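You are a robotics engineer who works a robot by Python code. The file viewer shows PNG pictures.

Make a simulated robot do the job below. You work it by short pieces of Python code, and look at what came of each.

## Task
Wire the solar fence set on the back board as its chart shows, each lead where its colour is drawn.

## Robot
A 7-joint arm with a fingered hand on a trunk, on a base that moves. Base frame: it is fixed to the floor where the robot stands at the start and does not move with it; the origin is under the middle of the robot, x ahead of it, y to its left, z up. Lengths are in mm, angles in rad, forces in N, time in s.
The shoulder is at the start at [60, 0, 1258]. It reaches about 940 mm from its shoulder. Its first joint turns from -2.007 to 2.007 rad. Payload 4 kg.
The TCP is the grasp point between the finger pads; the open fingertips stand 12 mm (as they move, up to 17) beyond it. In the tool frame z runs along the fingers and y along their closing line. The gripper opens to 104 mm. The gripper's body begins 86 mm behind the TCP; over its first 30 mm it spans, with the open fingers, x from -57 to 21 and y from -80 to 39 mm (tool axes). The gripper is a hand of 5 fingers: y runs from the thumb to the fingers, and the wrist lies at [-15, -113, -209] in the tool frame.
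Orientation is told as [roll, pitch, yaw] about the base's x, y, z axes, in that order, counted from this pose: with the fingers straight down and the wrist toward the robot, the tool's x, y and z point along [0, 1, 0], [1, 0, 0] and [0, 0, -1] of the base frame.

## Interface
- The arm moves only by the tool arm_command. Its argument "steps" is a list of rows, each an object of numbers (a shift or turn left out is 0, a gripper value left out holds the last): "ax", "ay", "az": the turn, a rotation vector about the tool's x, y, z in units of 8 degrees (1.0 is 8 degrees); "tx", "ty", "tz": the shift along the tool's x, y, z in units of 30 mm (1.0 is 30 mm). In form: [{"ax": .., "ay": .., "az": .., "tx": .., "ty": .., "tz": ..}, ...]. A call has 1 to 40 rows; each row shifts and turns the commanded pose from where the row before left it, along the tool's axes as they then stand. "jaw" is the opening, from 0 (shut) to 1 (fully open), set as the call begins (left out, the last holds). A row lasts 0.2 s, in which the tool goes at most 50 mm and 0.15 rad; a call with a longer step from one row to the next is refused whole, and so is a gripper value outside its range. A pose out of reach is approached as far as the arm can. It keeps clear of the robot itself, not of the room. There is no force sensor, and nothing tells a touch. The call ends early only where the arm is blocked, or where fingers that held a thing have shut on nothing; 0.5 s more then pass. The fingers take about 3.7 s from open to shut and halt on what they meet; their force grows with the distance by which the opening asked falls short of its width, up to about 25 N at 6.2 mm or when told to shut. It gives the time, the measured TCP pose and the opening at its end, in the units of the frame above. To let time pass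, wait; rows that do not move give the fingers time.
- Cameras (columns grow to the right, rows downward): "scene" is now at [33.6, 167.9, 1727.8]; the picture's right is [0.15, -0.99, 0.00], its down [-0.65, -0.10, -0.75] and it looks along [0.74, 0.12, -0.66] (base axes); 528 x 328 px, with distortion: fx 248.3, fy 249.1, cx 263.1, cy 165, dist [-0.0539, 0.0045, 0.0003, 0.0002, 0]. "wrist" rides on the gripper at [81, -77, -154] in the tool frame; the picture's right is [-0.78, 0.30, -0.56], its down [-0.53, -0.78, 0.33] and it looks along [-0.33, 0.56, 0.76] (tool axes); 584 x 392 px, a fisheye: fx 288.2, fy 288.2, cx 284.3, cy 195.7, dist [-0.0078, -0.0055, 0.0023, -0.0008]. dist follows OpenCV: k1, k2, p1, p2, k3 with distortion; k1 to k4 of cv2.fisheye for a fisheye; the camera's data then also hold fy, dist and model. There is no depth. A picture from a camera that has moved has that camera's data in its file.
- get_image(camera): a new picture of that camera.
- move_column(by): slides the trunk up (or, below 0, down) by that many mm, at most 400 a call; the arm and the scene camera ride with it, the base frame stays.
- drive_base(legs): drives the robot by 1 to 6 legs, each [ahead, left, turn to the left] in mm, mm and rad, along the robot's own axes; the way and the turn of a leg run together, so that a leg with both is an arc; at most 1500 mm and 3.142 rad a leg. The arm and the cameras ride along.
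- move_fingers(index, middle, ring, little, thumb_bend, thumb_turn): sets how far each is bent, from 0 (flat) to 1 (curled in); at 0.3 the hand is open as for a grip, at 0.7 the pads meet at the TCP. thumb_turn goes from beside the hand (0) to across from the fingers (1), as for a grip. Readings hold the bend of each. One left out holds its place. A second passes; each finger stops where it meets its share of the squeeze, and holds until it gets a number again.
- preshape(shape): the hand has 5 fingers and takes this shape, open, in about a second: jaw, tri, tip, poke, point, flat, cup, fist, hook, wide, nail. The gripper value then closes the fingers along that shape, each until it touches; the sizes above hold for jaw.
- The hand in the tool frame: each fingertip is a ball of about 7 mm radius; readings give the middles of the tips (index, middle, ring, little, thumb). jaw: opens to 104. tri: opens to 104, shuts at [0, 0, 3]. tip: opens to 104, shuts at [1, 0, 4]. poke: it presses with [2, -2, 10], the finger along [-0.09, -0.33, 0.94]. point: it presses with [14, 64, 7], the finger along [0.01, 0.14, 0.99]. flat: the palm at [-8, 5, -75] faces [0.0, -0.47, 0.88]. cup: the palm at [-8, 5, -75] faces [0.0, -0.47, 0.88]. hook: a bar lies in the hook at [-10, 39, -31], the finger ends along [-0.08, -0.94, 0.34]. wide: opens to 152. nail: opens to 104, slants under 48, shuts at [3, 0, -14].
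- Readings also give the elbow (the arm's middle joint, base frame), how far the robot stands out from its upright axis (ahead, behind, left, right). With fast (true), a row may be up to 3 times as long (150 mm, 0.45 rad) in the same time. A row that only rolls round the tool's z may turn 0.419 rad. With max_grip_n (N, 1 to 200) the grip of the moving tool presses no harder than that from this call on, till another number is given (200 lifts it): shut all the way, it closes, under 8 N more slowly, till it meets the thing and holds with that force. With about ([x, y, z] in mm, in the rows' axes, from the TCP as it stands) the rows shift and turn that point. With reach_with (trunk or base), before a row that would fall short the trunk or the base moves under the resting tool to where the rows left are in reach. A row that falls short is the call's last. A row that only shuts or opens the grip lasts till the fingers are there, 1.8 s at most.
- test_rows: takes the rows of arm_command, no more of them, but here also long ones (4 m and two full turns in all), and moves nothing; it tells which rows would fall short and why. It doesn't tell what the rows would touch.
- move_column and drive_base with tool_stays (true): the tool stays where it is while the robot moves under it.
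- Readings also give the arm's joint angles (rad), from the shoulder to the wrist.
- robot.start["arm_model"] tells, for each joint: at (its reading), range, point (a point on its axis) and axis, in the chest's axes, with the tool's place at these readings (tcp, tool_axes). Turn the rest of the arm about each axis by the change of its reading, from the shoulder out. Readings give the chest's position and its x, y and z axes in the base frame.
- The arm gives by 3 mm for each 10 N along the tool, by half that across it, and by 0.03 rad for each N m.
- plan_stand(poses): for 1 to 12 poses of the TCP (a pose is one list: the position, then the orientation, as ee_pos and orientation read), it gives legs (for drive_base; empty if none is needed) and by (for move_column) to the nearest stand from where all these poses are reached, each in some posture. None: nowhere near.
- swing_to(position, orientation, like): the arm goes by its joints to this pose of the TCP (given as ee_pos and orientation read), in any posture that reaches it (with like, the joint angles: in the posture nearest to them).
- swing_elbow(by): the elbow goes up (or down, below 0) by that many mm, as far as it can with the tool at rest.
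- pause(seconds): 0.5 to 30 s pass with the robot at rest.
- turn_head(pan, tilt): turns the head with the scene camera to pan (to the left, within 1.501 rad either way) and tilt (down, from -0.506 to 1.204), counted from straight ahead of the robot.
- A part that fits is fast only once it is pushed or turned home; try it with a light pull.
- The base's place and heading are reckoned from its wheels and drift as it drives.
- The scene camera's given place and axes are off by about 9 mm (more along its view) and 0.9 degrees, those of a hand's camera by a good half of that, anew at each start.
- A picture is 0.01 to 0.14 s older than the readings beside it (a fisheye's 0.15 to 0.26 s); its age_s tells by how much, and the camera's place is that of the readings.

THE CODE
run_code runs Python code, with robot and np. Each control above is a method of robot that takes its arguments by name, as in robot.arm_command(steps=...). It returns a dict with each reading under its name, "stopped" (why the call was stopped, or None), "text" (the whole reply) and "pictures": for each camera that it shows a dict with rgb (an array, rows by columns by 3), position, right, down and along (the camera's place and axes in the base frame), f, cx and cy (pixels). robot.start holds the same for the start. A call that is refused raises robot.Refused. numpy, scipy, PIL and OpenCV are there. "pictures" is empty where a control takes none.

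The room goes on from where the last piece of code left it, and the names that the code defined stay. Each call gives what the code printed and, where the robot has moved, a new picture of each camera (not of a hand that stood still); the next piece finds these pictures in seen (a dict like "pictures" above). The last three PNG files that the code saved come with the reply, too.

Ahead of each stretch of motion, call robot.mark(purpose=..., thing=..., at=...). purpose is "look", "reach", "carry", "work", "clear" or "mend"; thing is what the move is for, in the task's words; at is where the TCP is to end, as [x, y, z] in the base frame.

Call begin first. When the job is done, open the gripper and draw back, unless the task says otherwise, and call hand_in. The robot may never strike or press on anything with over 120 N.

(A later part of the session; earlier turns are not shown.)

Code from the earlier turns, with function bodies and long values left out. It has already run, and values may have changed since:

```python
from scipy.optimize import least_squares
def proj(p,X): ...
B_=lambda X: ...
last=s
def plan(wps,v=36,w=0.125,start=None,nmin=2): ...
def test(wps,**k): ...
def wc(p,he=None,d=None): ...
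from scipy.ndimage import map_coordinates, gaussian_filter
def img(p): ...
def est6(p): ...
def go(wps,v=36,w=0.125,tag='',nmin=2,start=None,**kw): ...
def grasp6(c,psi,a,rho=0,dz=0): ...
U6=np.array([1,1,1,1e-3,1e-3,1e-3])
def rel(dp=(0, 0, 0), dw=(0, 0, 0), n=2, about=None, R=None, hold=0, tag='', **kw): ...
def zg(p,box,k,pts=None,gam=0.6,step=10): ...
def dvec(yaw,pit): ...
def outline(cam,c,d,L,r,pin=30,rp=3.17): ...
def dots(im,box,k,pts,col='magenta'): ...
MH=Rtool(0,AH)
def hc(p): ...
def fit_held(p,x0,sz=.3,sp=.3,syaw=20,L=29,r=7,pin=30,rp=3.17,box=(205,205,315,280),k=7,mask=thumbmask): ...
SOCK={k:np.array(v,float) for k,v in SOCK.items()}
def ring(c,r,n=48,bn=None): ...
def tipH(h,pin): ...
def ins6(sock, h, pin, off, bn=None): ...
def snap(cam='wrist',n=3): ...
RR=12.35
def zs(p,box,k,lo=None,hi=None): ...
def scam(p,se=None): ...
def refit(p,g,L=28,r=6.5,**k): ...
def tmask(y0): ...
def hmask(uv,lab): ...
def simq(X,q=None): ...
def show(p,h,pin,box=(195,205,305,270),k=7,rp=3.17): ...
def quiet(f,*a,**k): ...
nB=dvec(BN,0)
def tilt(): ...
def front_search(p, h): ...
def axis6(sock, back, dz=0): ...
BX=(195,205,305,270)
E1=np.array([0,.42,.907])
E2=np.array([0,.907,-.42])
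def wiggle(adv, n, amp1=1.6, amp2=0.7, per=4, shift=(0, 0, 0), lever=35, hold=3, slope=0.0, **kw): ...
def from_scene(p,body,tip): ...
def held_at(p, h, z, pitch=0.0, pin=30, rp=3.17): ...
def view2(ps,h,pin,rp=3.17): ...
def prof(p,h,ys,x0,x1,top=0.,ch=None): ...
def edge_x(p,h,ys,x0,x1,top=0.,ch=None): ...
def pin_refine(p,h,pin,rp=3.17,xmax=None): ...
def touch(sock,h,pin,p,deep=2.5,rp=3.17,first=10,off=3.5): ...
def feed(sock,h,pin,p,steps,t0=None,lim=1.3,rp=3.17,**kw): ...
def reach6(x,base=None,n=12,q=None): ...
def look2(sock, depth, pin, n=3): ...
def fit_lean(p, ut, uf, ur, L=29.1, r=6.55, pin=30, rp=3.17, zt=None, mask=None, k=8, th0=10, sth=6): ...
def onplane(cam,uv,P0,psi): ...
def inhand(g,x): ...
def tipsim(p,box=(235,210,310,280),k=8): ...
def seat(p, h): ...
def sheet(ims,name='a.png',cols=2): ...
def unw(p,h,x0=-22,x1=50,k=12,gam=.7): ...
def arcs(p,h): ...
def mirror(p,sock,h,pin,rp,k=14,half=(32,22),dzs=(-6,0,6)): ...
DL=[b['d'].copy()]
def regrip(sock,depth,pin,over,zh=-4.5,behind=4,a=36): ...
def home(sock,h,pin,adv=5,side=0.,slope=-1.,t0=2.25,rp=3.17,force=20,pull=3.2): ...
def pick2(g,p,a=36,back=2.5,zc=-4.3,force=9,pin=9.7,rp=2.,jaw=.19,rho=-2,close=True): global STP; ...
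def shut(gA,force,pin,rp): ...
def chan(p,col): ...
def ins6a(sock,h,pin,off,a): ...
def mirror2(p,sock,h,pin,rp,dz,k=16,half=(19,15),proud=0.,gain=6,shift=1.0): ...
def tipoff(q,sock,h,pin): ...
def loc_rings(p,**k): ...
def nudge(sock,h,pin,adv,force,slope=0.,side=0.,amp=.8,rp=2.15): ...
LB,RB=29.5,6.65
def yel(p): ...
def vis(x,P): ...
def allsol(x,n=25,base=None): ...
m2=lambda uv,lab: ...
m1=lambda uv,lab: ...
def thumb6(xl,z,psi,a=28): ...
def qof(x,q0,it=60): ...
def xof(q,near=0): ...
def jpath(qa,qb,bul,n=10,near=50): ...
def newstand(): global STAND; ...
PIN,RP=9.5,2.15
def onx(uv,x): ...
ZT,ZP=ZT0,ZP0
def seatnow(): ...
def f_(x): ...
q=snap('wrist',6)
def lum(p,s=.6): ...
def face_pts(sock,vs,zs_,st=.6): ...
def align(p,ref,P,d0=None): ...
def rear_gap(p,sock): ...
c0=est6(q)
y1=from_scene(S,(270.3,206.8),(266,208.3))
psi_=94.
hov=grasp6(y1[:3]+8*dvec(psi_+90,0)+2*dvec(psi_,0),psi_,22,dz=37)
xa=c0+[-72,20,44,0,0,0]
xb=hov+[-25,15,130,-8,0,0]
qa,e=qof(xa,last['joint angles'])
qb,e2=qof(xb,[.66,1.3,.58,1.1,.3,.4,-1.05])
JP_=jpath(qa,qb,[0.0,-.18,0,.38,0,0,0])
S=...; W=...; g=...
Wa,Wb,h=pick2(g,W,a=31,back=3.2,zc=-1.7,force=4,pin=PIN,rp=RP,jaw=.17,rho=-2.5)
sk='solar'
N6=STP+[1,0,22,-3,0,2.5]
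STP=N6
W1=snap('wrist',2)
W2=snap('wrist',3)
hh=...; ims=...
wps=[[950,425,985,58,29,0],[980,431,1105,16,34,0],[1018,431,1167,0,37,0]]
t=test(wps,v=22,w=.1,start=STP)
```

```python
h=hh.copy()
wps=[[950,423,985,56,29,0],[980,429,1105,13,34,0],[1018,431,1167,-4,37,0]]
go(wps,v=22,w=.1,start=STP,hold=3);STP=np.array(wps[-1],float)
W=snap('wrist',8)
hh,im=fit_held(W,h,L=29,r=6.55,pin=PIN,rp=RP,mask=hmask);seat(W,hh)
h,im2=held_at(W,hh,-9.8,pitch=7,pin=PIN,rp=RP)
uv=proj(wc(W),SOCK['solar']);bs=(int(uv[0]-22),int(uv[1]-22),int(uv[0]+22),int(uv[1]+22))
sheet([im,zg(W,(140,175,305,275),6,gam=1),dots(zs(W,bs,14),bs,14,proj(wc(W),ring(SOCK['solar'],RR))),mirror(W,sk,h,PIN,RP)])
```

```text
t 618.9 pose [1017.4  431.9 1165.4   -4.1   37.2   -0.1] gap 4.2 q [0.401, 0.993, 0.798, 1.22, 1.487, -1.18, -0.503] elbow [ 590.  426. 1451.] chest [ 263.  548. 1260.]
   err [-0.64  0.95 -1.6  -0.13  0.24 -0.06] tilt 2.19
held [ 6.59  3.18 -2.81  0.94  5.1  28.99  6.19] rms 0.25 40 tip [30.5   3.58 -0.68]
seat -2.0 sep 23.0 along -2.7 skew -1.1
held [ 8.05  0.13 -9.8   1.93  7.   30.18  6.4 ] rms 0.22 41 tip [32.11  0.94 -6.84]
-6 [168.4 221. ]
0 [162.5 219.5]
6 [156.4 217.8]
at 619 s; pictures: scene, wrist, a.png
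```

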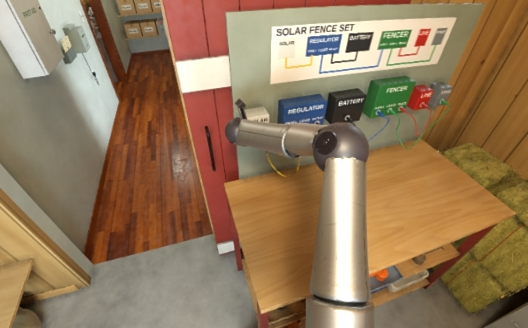

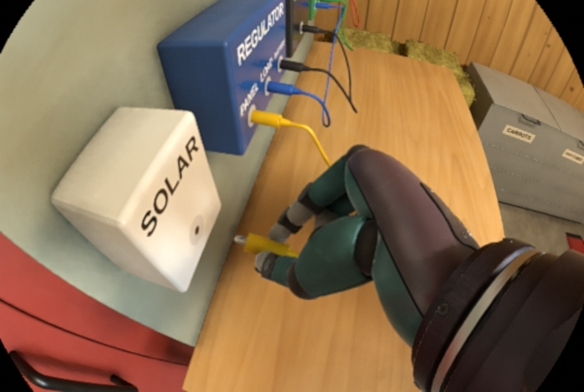

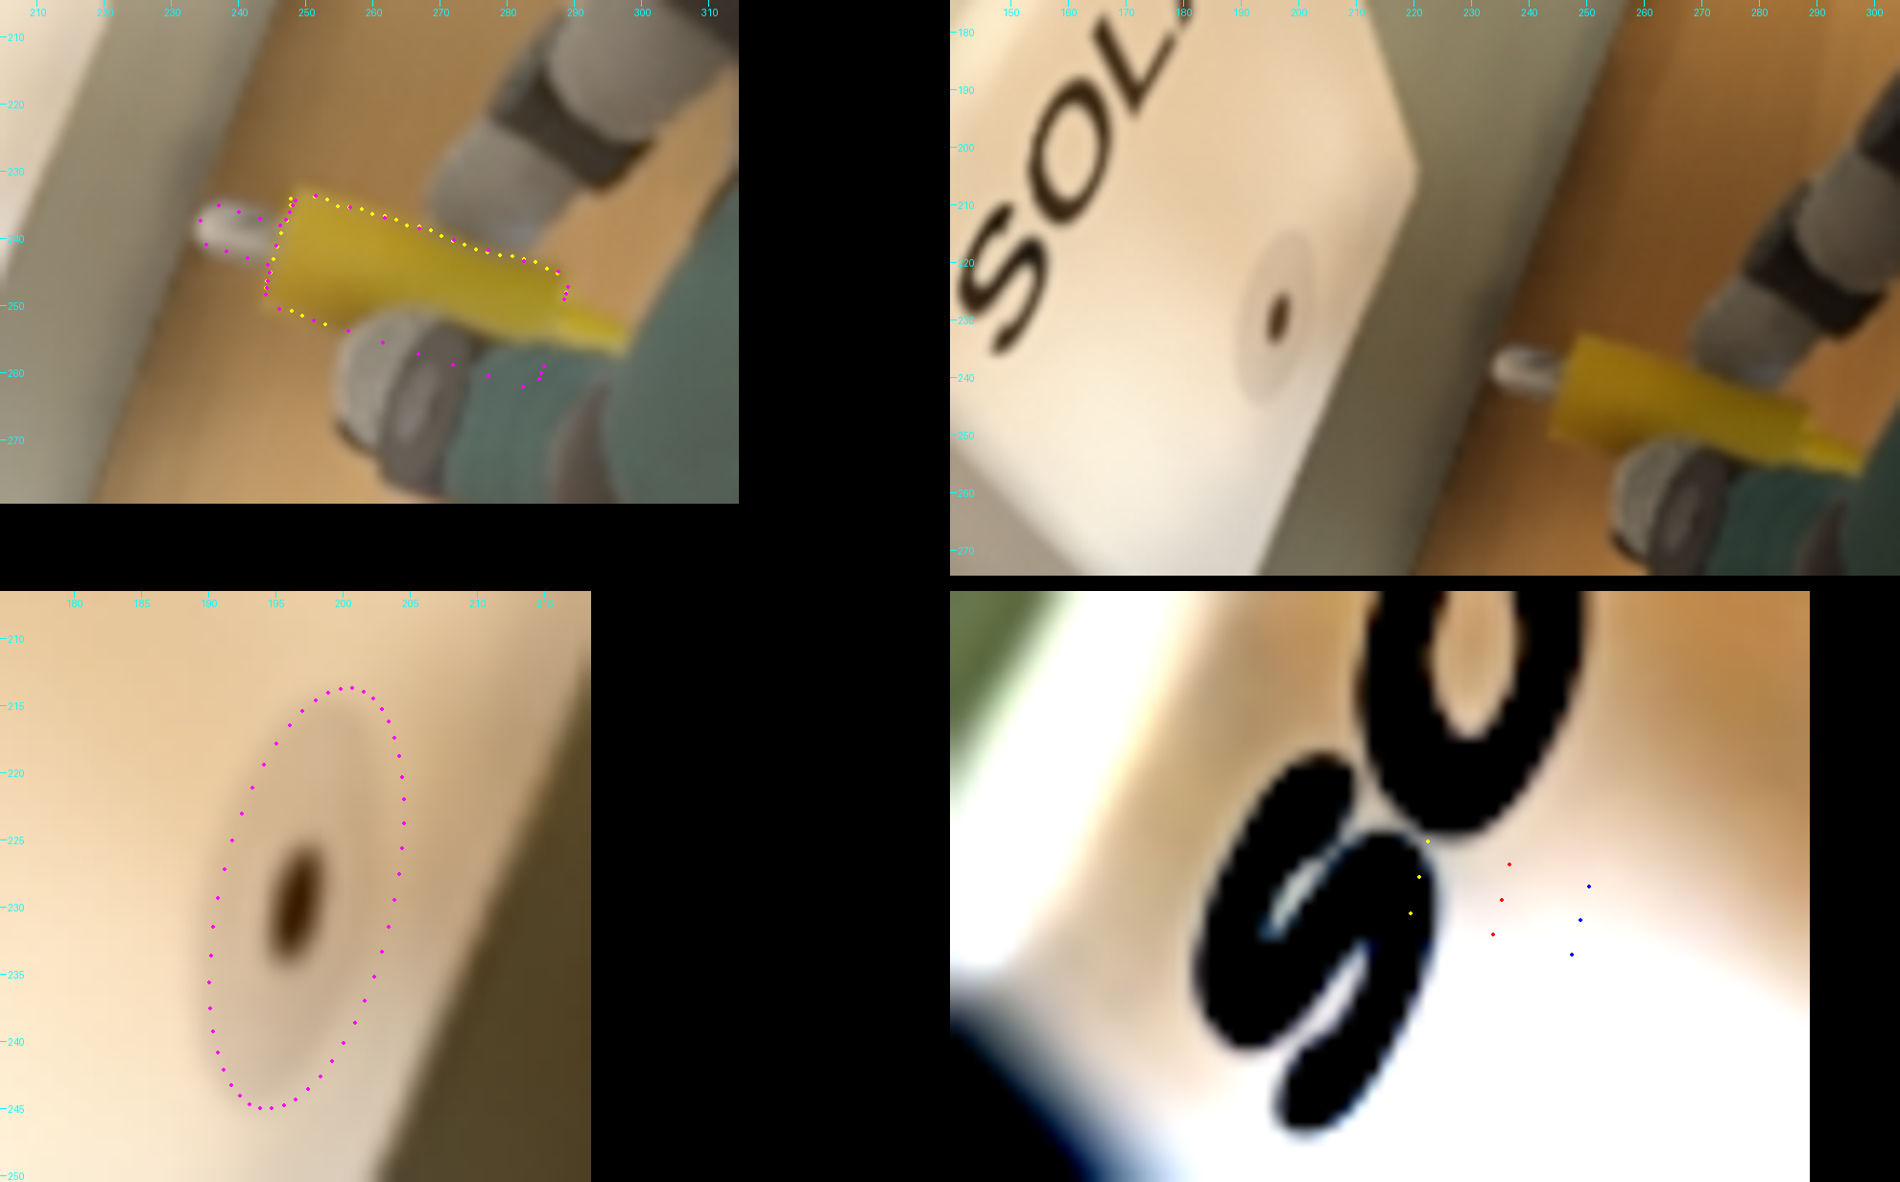

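```python
def dot(p,d0):
    c=wc(p,d=d0);uv=proj(c,SOCK['solar']);g_=gaussian_filter(img(p)@np.array([.3,.59,.11]),.6)
    x0,y0=uv.round().astype(int);sub=g_[y0-6:y0+7,x0-4:x0+4];j,i=np.unravel_index(sub.argmin(),sub.shape);x0+=i-4;y0+=j-6
    Y,X=np.mgrid[y0-7:y0+8,x0-4:x0+5];sub=g_[Y,X];m=np.abs(X-x0+.3*(Y-y0))<2.8;w=((np.median(sub[m])*.6+sub.min()*.4)-sub).clip(0)*m
    return np.array([(w*X).sum(),(w*Y).sum()])/w.sum()
def loc_dot(p,uv=None,dp=np.array([0,0,.8,0,0,0])):
    if uv is None: uv=dot(p,DL[0])
    o=least_squares(lambda d:np.r_[(d*U6-dp)/[1.2,1.2,.6,.004,.004,.004],(proj(wc(p,d=d*U6),SOCK['solar'])-uv)/.1],np.zeros(6));p['d']=o.x*U6;DL[0]=p['d'].copy();print('dot',uv.round(2),'d',o.x.round(2))
DL[0]=np.zeros(6);loc_dot(W);WS3=W
h,im2=held_at(W,hh,-9.4,pitch=7.3,pin=PIN,rp=RP)
robot.mark(purpose='work',thing='yellow plug into SOLAR socket',at=B_(ins6(SOCK[sk],h,PIN,-PIN)[:3]).round().tolist())
quiet(go,[ins6a(sk,h,PIN,13,34),ins6a(sk,h,PIN,5,32.5)],v=8,w=.05,start=est6(W),hold=3)
a=snap('wrist',8);loc_dot(a);T=tipoff(a,sk,h,PIN);print(est6(a))
sheet([show(a,h,PIN,box=BX,rp=RP),dots(zs(a,(200,205,255,255),13),(200,205,255,255),13,proj(wc(a),ring(SOCK['solar'],RR))),mirror(a,sk,h,PIN,RP),mirror2(a,sk,h,PIN,RP,0)])
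```

```text
dot [196.67 229.9 ] d [-0.94 -0.23  0.71 -0.02  0.35 -0.19]
held [ 7.99  0.31 -9.4   2.04  7.3  30.1   6.4 ] rms 0.22 41 tip [32.03  1.16 -6.32]
dot [229.18 236.1 ] d [ 0.19 -0.35  0.85 -0.04 -0.1  -0.14]
   tip vs socket [-4.59  0.71  1.97] across -0.19 along ray 2.09
[1044.393  430.771 1167.025   -2.237   32.622    0.142]
-6 [226.9 235.1]
0 [222.8 233.9]
6 [218.5 232.6]
at 621 s; pictures: scene, wrist, a.png
```

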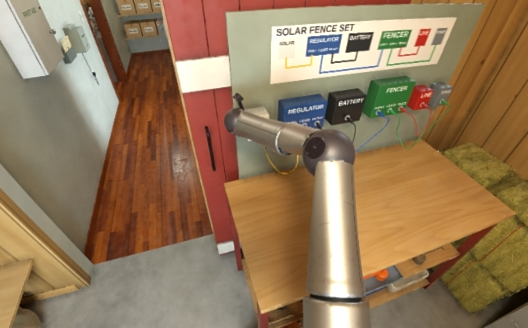

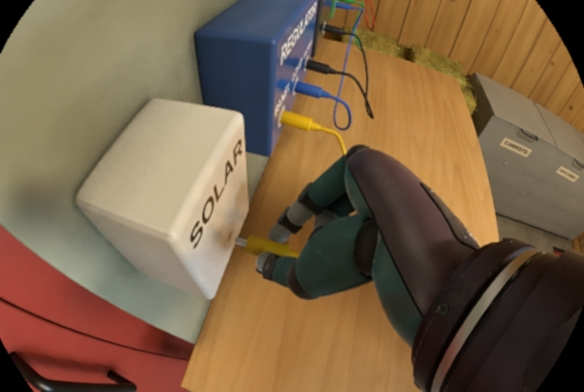

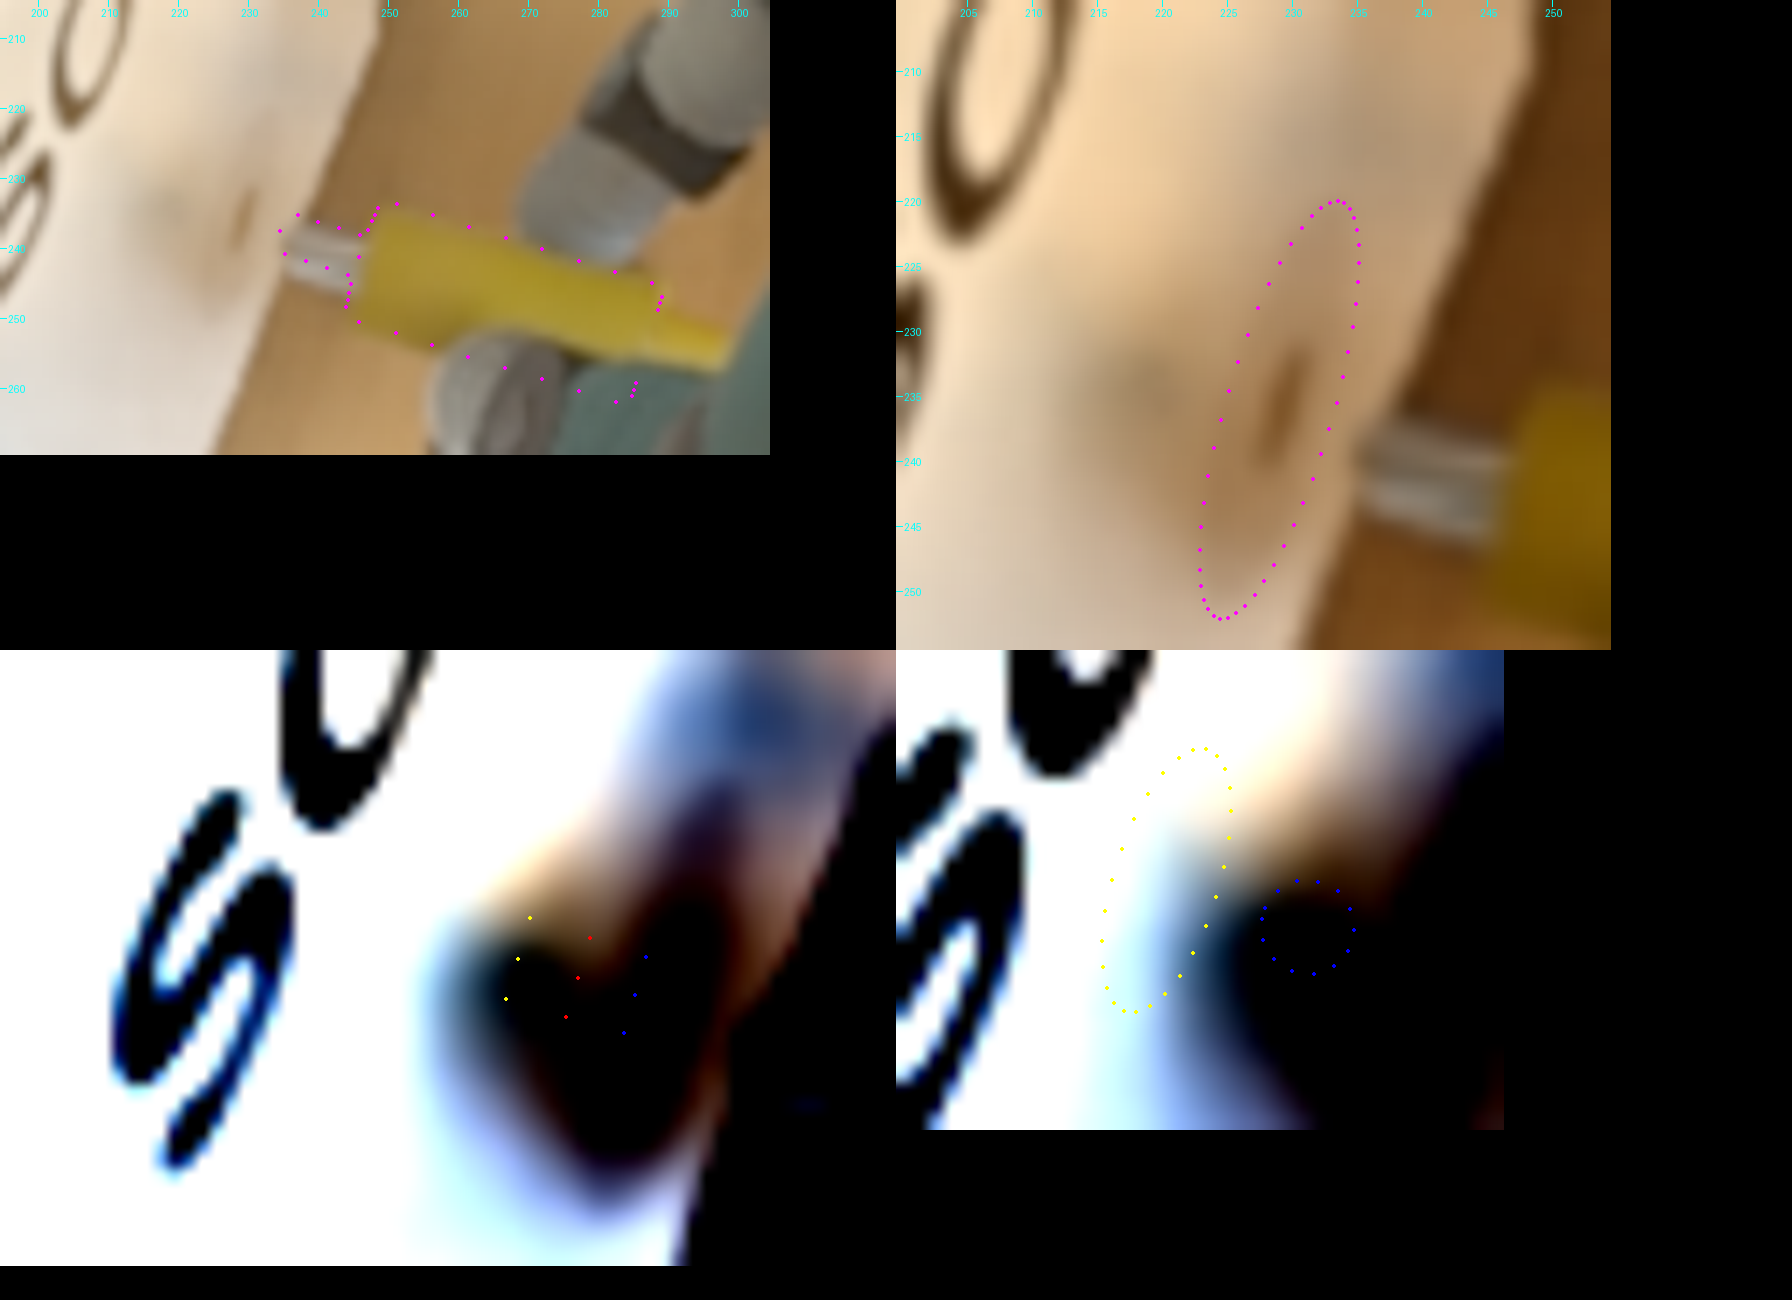

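```python
a=snap('wrist',8);loc_dot(a)
hn,im=fit_held(a,h,L=LB,r=RB,pin=PIN,rp=RP,mask=hmask,sz=.05,sp=.05);seat(a,hn);tipoff(a,sk,hn,PIN)
Ps=face_pts('solar',(-40,40),(32,62),.8)
t_=dict(a);print(align(t_,WS3,Ps))
sheet([show(a,hn,PIN,box=BX,rp=RP),dots(zs(a,(222,222,262,258),17),(222,222,262,258),17,outline(hc(a),hn[:3],dvec(*hn[3:5]),hn[5],hn[6],PIN,RP)),dots(zg(WS3,(120,110,240,260),4),(120,110,240,260),4,proj(wc(WS3),Ps[::7]))])
```

```text
dot [229.19 236.1 ] d [ 0.19 -0.35  0.85 -0.04 -0.11 -0.14]
held [ 7.53  0.82 -9.4   5.34  7.3  30.06  6.44] rms 0.3 40 tip [31.48  3.05 -6.32]
seat -2.6 sep 23.0 along -2.6 skew 3.4
   tip vs socket [-5.08  2.63  2.01] across 1.54 along ray 2.93
(array([-0.05,  0.22]), np.float64(0.97))
at 621 s; pictures: a.png
```

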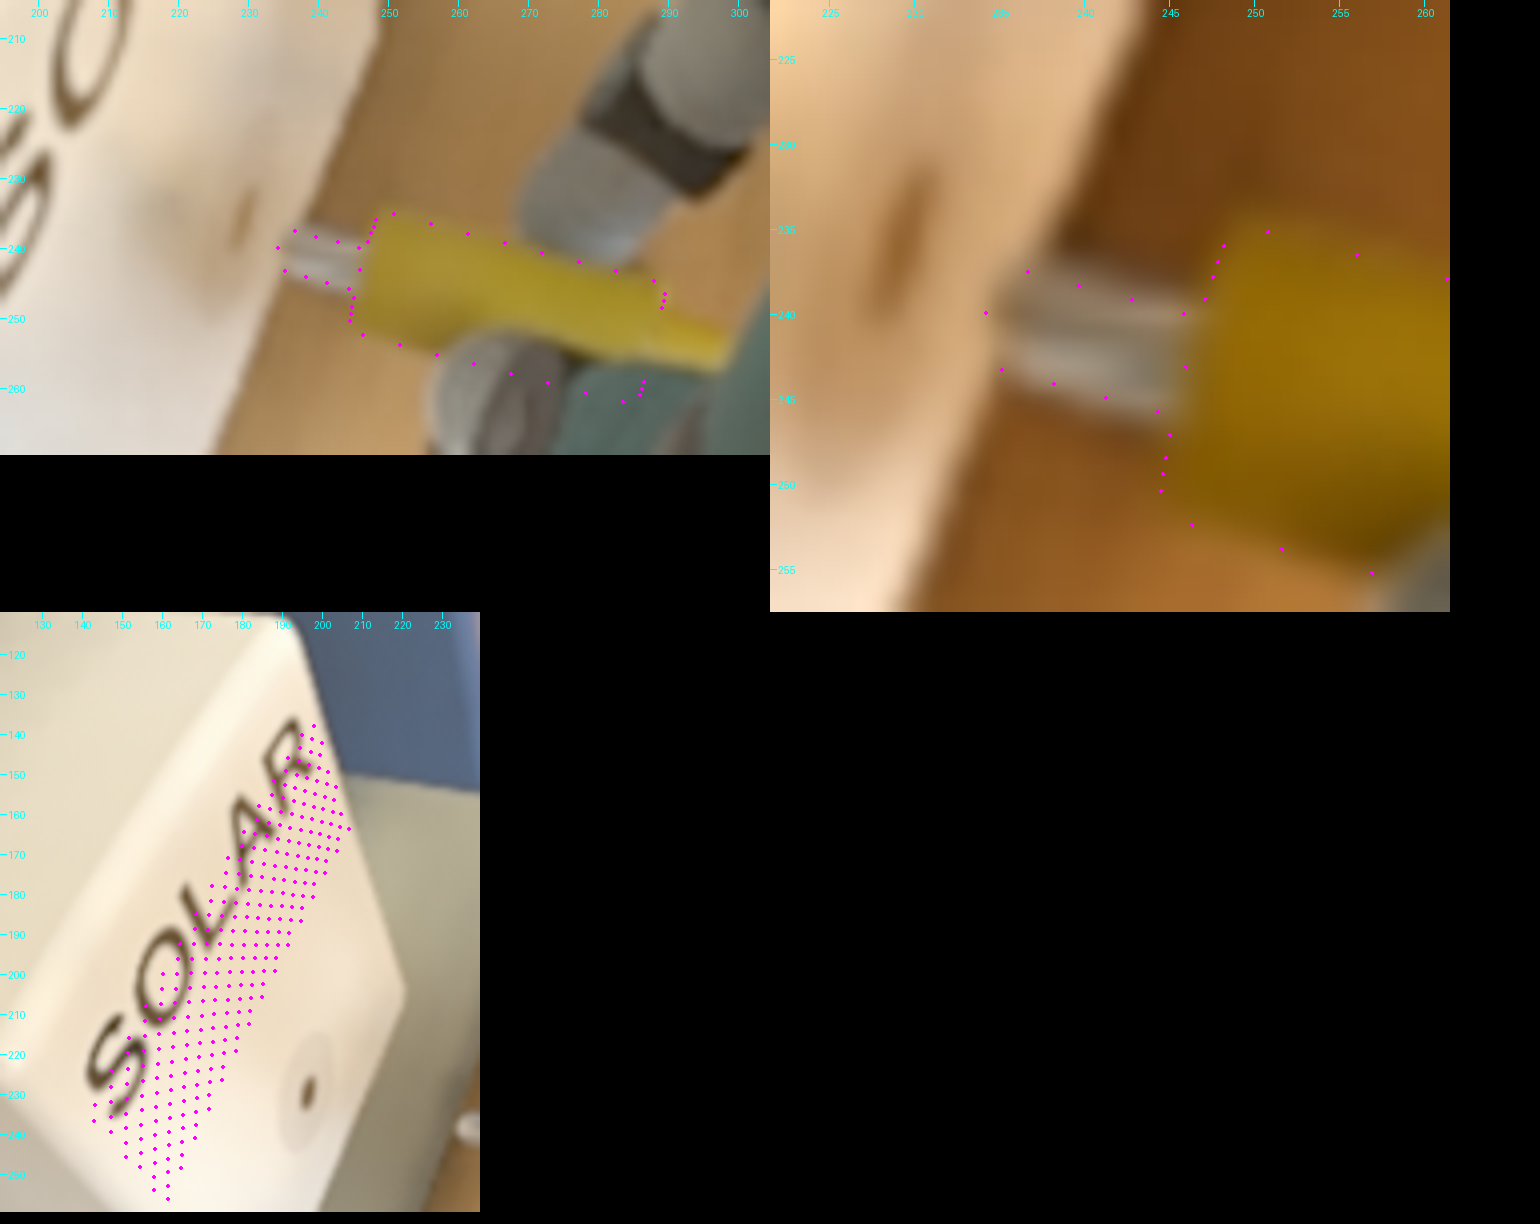

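```python
h=hn.copy();aS_=a
Ps=face_pts('solar',(-38,38),(46,72),.7)
def checkS(h,n=5):
    p=snap('wrist',n);h0=h.copy();h0[:3]+=np.clip(front_search(p,h),-5,1)*dvec(h[3],h[4])
    hh,_=quiet(fit_held,p,h0,L=h[5],r=h[6],mask=hmask);p['h']=hh
    r_=align(p,aS_,Ps,aS_['d']);DL[0]=p['d'].copy()
    slip=(tipH(hh,0)-tipH(h,0))[0];print('t',last['t'],r_,'slip',slip.round(2),'dy,dyaw',(hh-h)[[1,3]].round(2),'tilt',round(tilt(),2),'pose',est6(p).round(1))
    T=tipoff(p,'solar',h,PIN);print('   depth',round(T[0]+slip,2));seat(p,hh);return p
quiet(go,[ins6a(sk,h,PIN,3.2,32),ins6a(sk,h,PIN,1.2,31.5),ins6a(sk,h,PIN,-2.6,31)],v=2.5,w=.04,start=est6(a),hold=3)
b=checkS(h)
view2([a,b],h,PIN,RP)
```

```text
t 622.8 (array([0.82, 0.55]), np.float64(0.94)) slip -1.11 dy,dyaw [-0.15  0.77] tilt 1.89 pose [1052.5  428.3 1164.3   -5.6   31.    -0.3]
   tip vs socket [ 2.81 -1.71 -1.6 ] across -0.88 along ray -2.17
   depth 1.7
seat -4.6 sep 22.7 along -2.1 skew 0.2
at 623 s; pictures: scene, wrist, a.png
```

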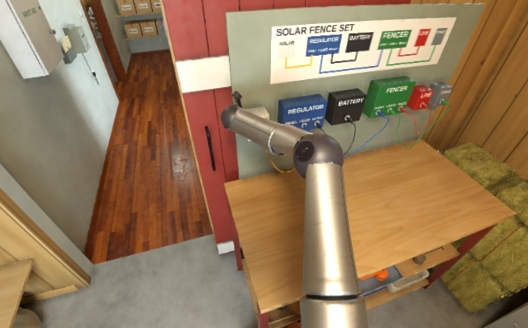

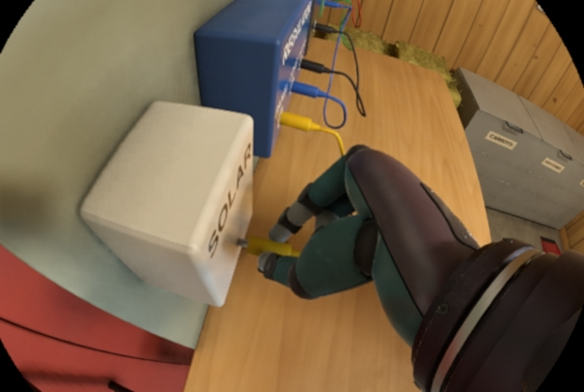

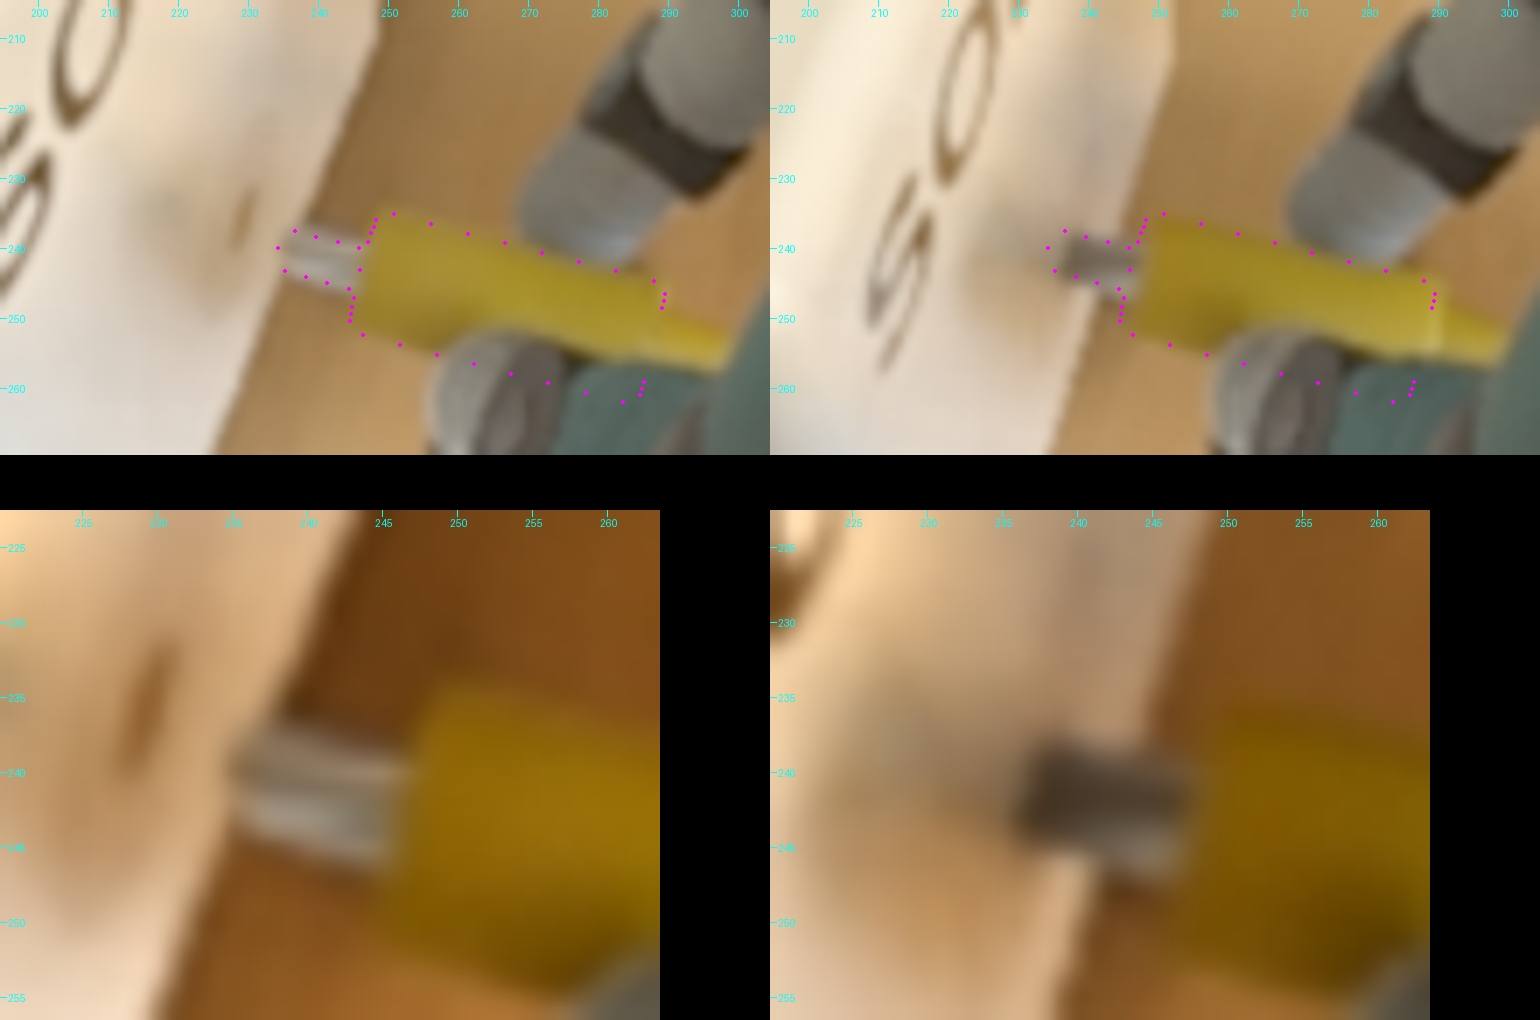

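```python
def nudgeS(adv,force,slope,side,amp=.8):
    wiggle(adv,4,amp1=amp,amp2=amp/2,shift=E2*side,slope=slope,hold=2,lever=25,max_grip_n=force);return checkS(h)
quiet(rel,nB*.2+.6*E2+.7*E1,[0,1.3,0],n=1,about=MH.T@tipH(h,PIN))
c1=nudgeS(3.2,12,0.,.6)
view2([b,c1],h,PIN,RP)
```

```text
t 624.6 (array([-0.22, -0.04]), np.float64(0.88)) slip -1.23 dy,dyaw [-0.78 -1.24] tilt 1.58 pose [1054.3  430.5 1166.3   -5.8   29.7   -0.2]
   tip vs socket [ 4.46  0.44 -0.29] across 0.52 along ray -0.08
   depth 3.23
seat -3.5 sep 20.5 along -2.1 skew 2.8
at 625 s; pictures: scene, wrist, a.png
```

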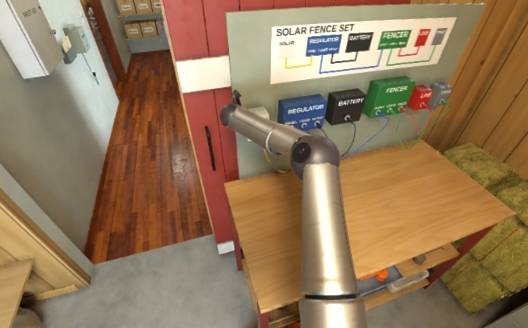

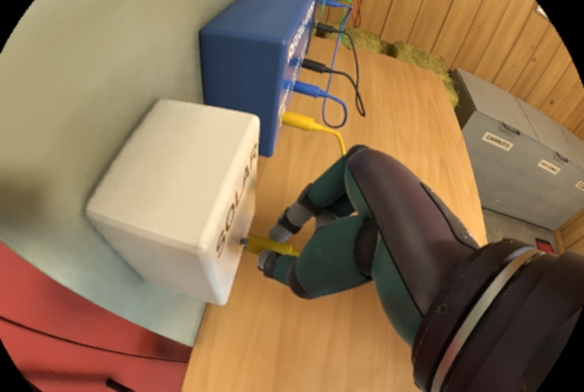

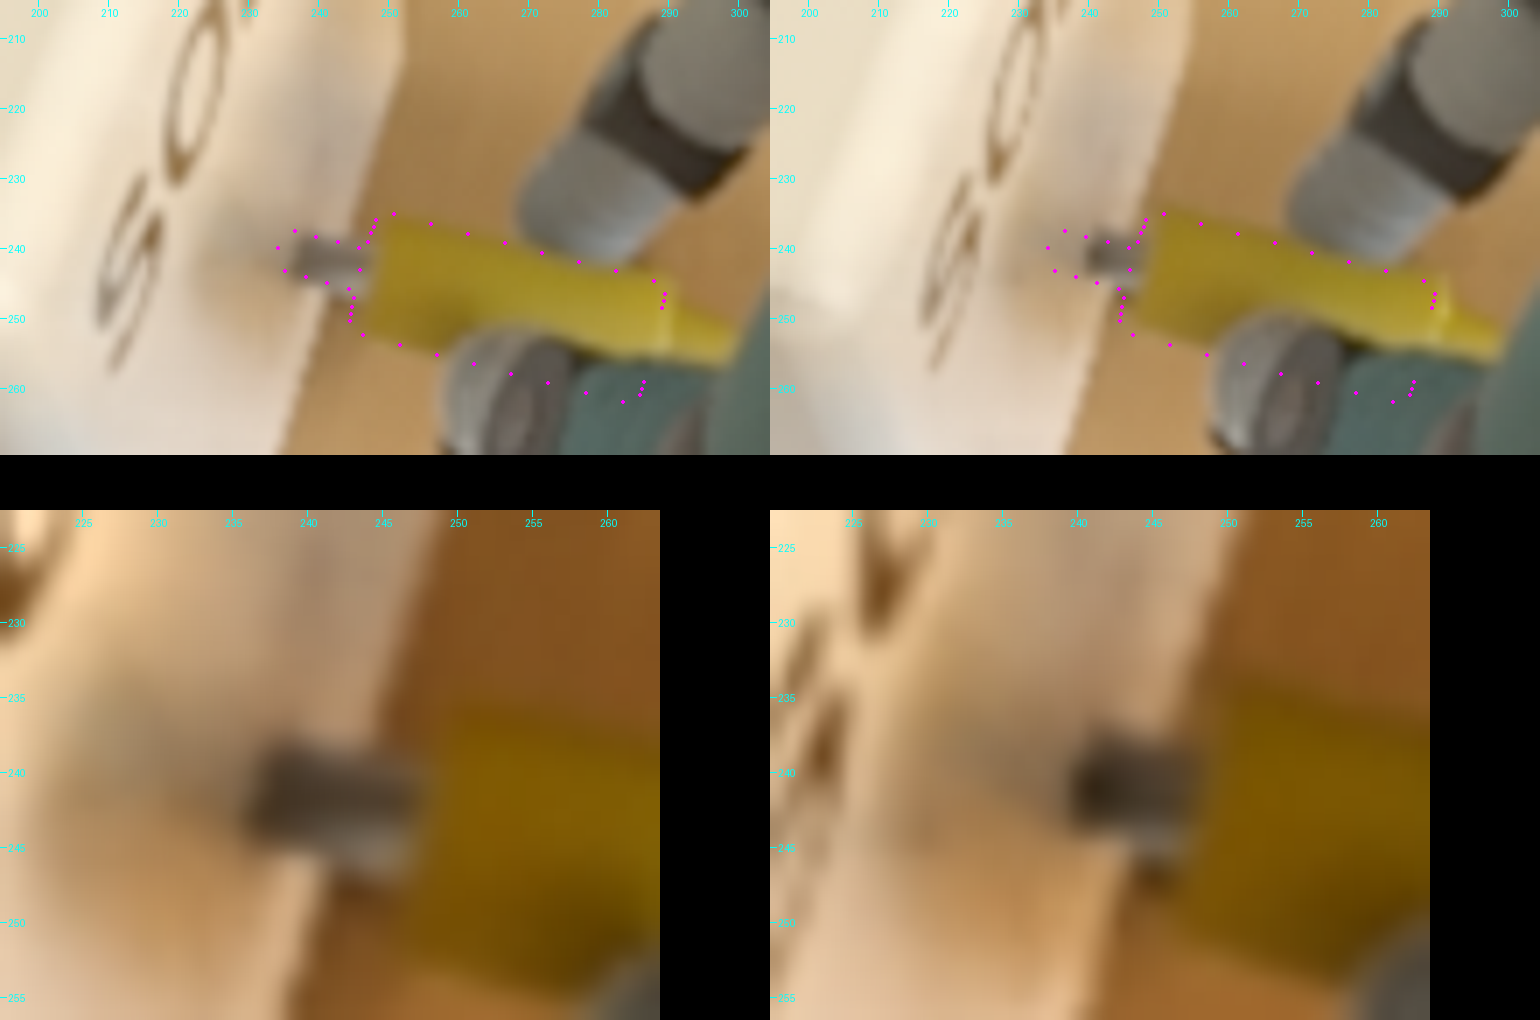

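```python
c2=nudgeS(5.0,14,-.2,.7,amp=1.0)
view2([c1,c2],h,PIN,RP)
```

```text
t 626.0 (array([-0.82, -1.  ]), np.float64(0.82)) slip -1.32 dy,dyaw [-0.87 -0.4 ] tilt 0.69 pose [1056.9  430.3 1166.3   -5.7   29.4   -0.2]
   tip vs socket [ 6.95  0.29 -0.47] across 0.45 along ray -0.3
   depth 5.64
seat -3.4 sep 20.2 along -2.7 skew 0.6
at 626 s; pictures: scene, wrist, a.png
```

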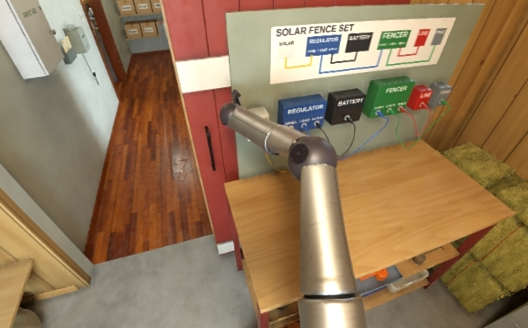

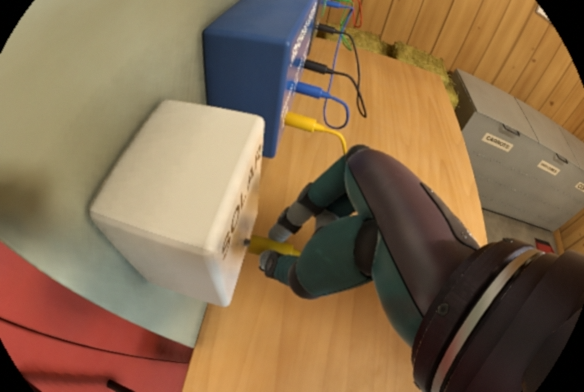

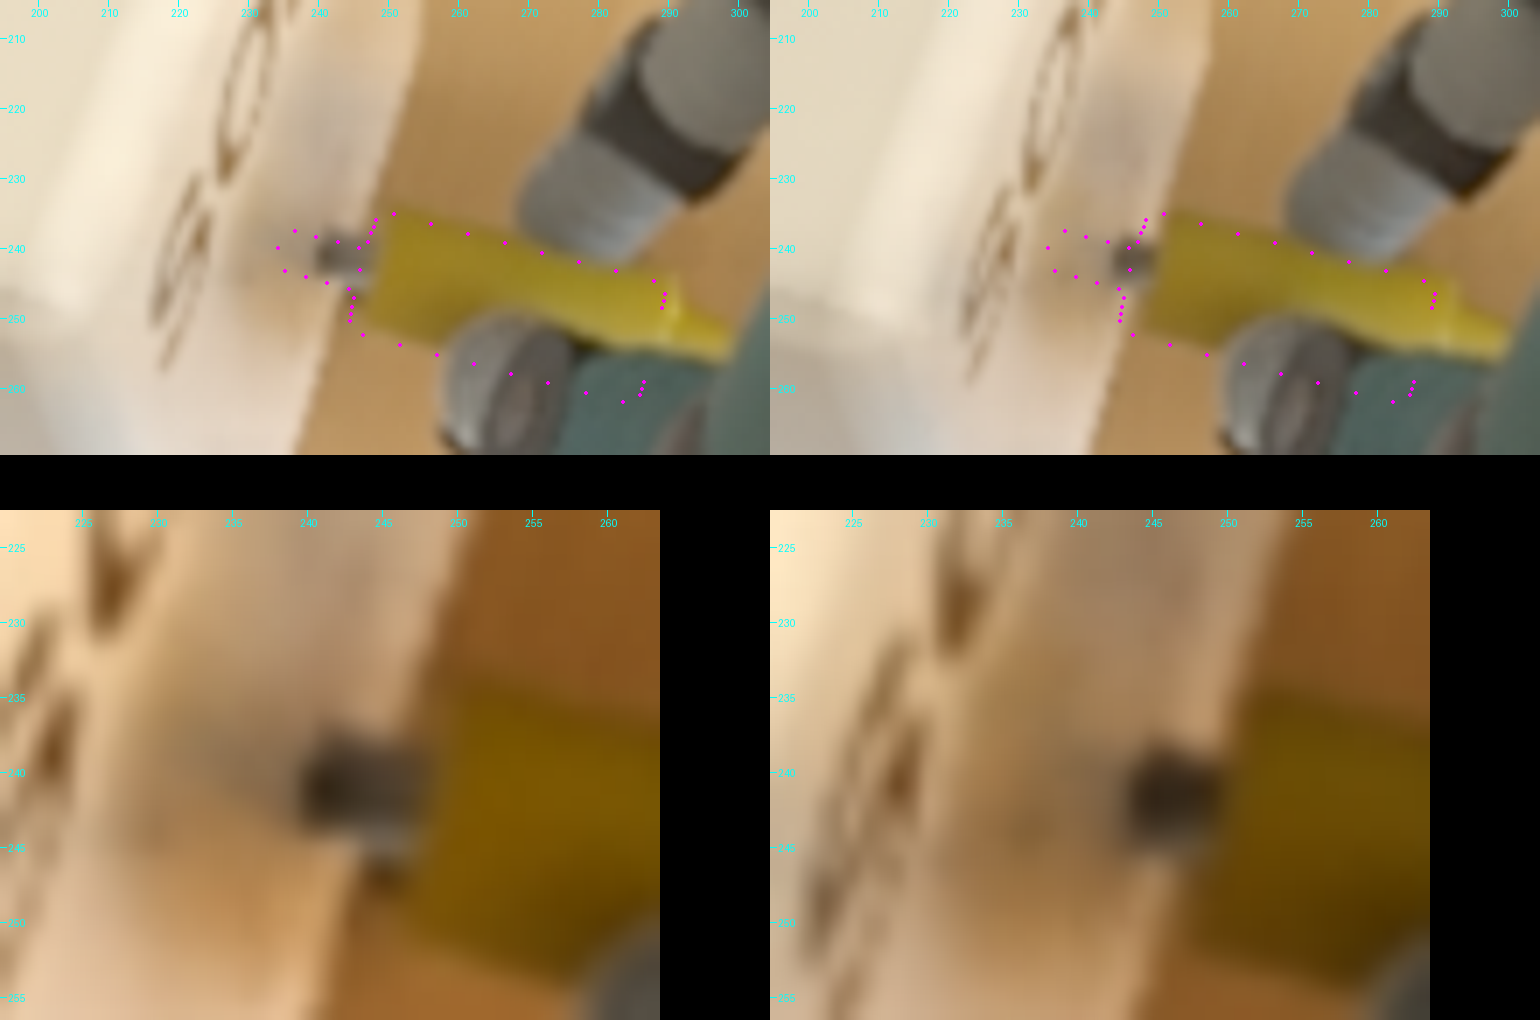

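```python
c3=nudgeS(5.5,16,-.2,.9,amp=1.0)
view2([c2,c3],h,PIN,RP)
```

```text
t 627.3 (array([ 0.01, -0.84]), np.float64(0.71)) slip -2.38 dy,dyaw [-1.09 -0.05] tilt 0.14 pose [1061.4  430.7 1167.1   -5.7   29.6   -0.4]
   tip vs socket [11.47  0.63  0.47] across 0.38 along ray 0.69
   depth 9.1
seat -2.7 sep 20.8 along -1.2 skew 4.4
at 627 s; pictures: scene, wrist, a.png
```

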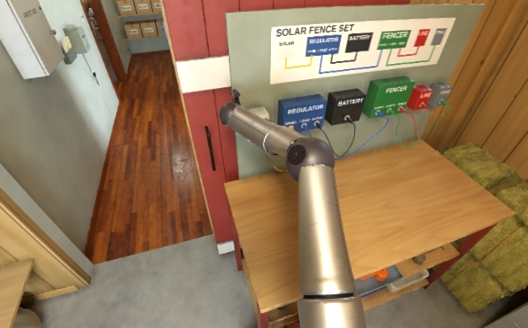

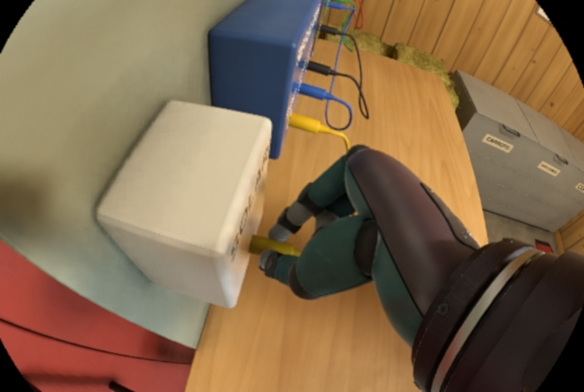

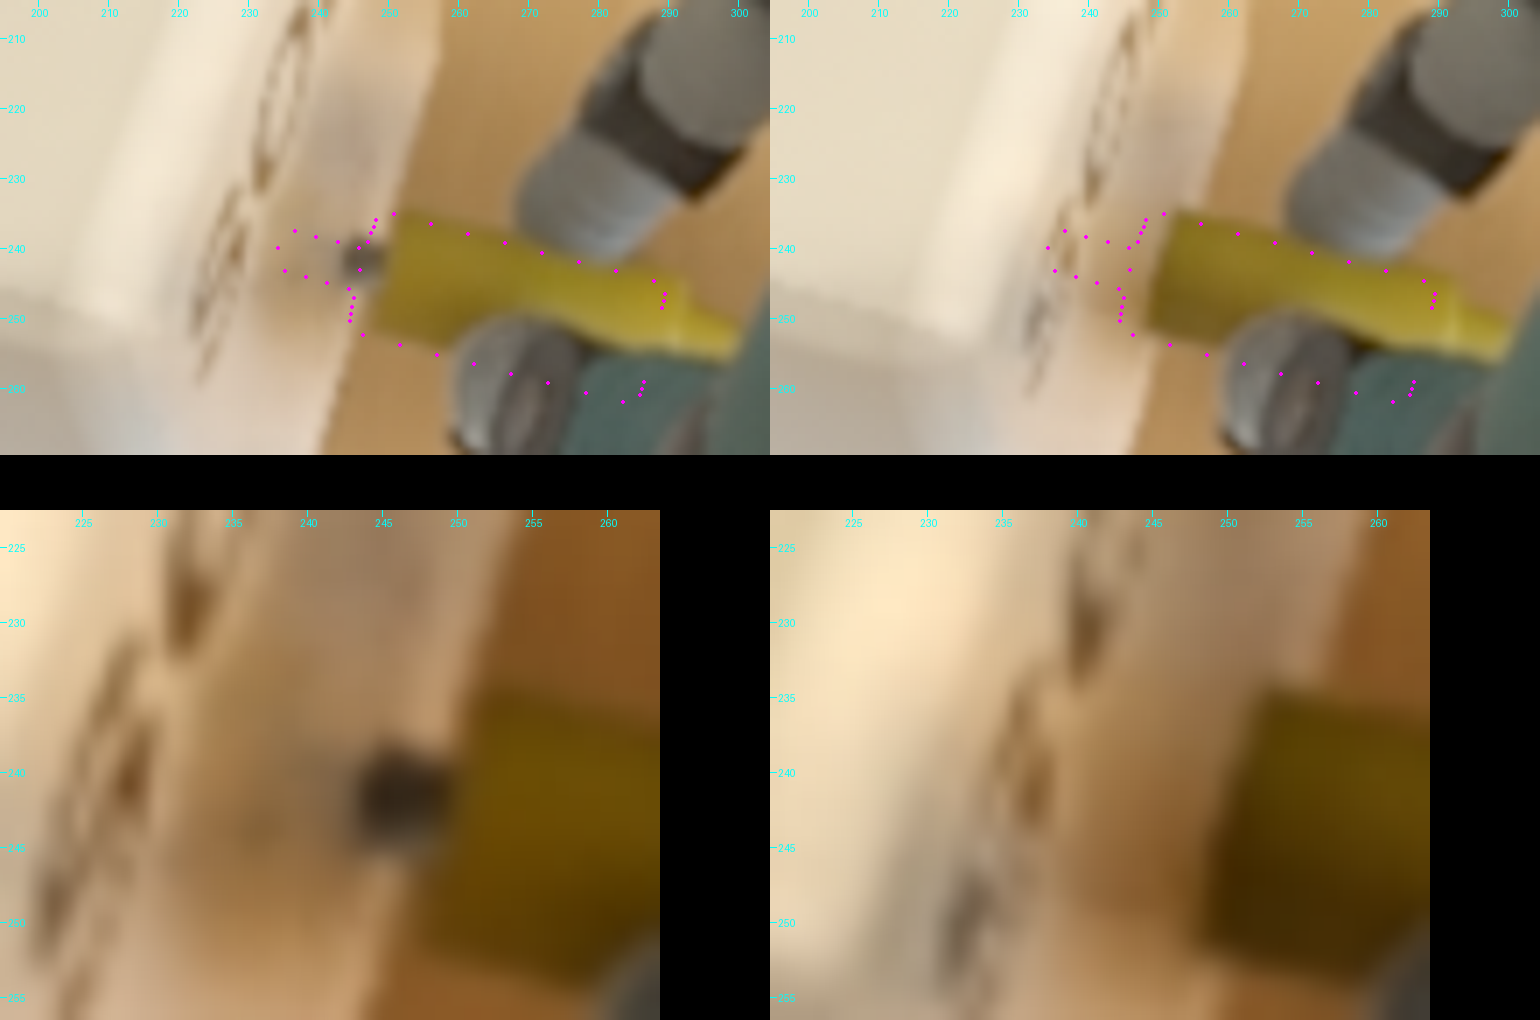

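```python
wiggle(3.2,4,amp1=.8,amp2=.4,shift=[0,.3,0],slope=-.7,hold=2,max_grip_n=19);a=checkS(h)
b=None
if 2.2-tilt()>2.0:
    back=(2.2-tilt())*3.2+5.0;print(back)
    quiet(rel,-nB*back+[0,-2.2,1.0],n=3,hold=3);b=checkS(h)
ps=[p for p in (c3,a,b) if p is not None];bx2=(228,210,305,262)
print([rear_gap(p_,'solar') for p_ in ps])
sheet([dots(zs(p_,bx2,10),bx2,10,outline(wc(p_),SOCK['solar']-LB/2*nB,nB,LB,RB,0.1,1),'cyan') for p_ in ps])
```

```text
t 628.8 (array([-0.45,  0.13]), np.float64(0.5)) slip 1.03 dy,dyaw [ 0.43 -4.55] tilt -0.22 pose [1065.4  430.9 1169.4   -6.    29.4   -0.4]
   tip vs socket [15.51  0.65  2.62] across -0.51 along ray 2.65
   depth 16.53
seat -7.2 sep 18.8 along -6.6 skew -13.4
12.743284634649175
t 630.1 (array([-0.53,  0.32]), np.float64(0.76)) slip -2.15 dy,dyaw [ 0.09 -4.3 ] tilt 3.33 pose [1060.6  430.8 1167.    -5.6   30.    -0.3]
   tip vs socket [10.73  0.8   0.52] across 0.51 along ray 0.81
   depth 8.58
seat -4.3 sep 18.2 along -1.5 skew -2.1
[array([29.45, 29.45]), array([29.55, 29.6 ]), array([30.3, 30.3])]
at 630 s; pictures: scene, wrist, a.png
```

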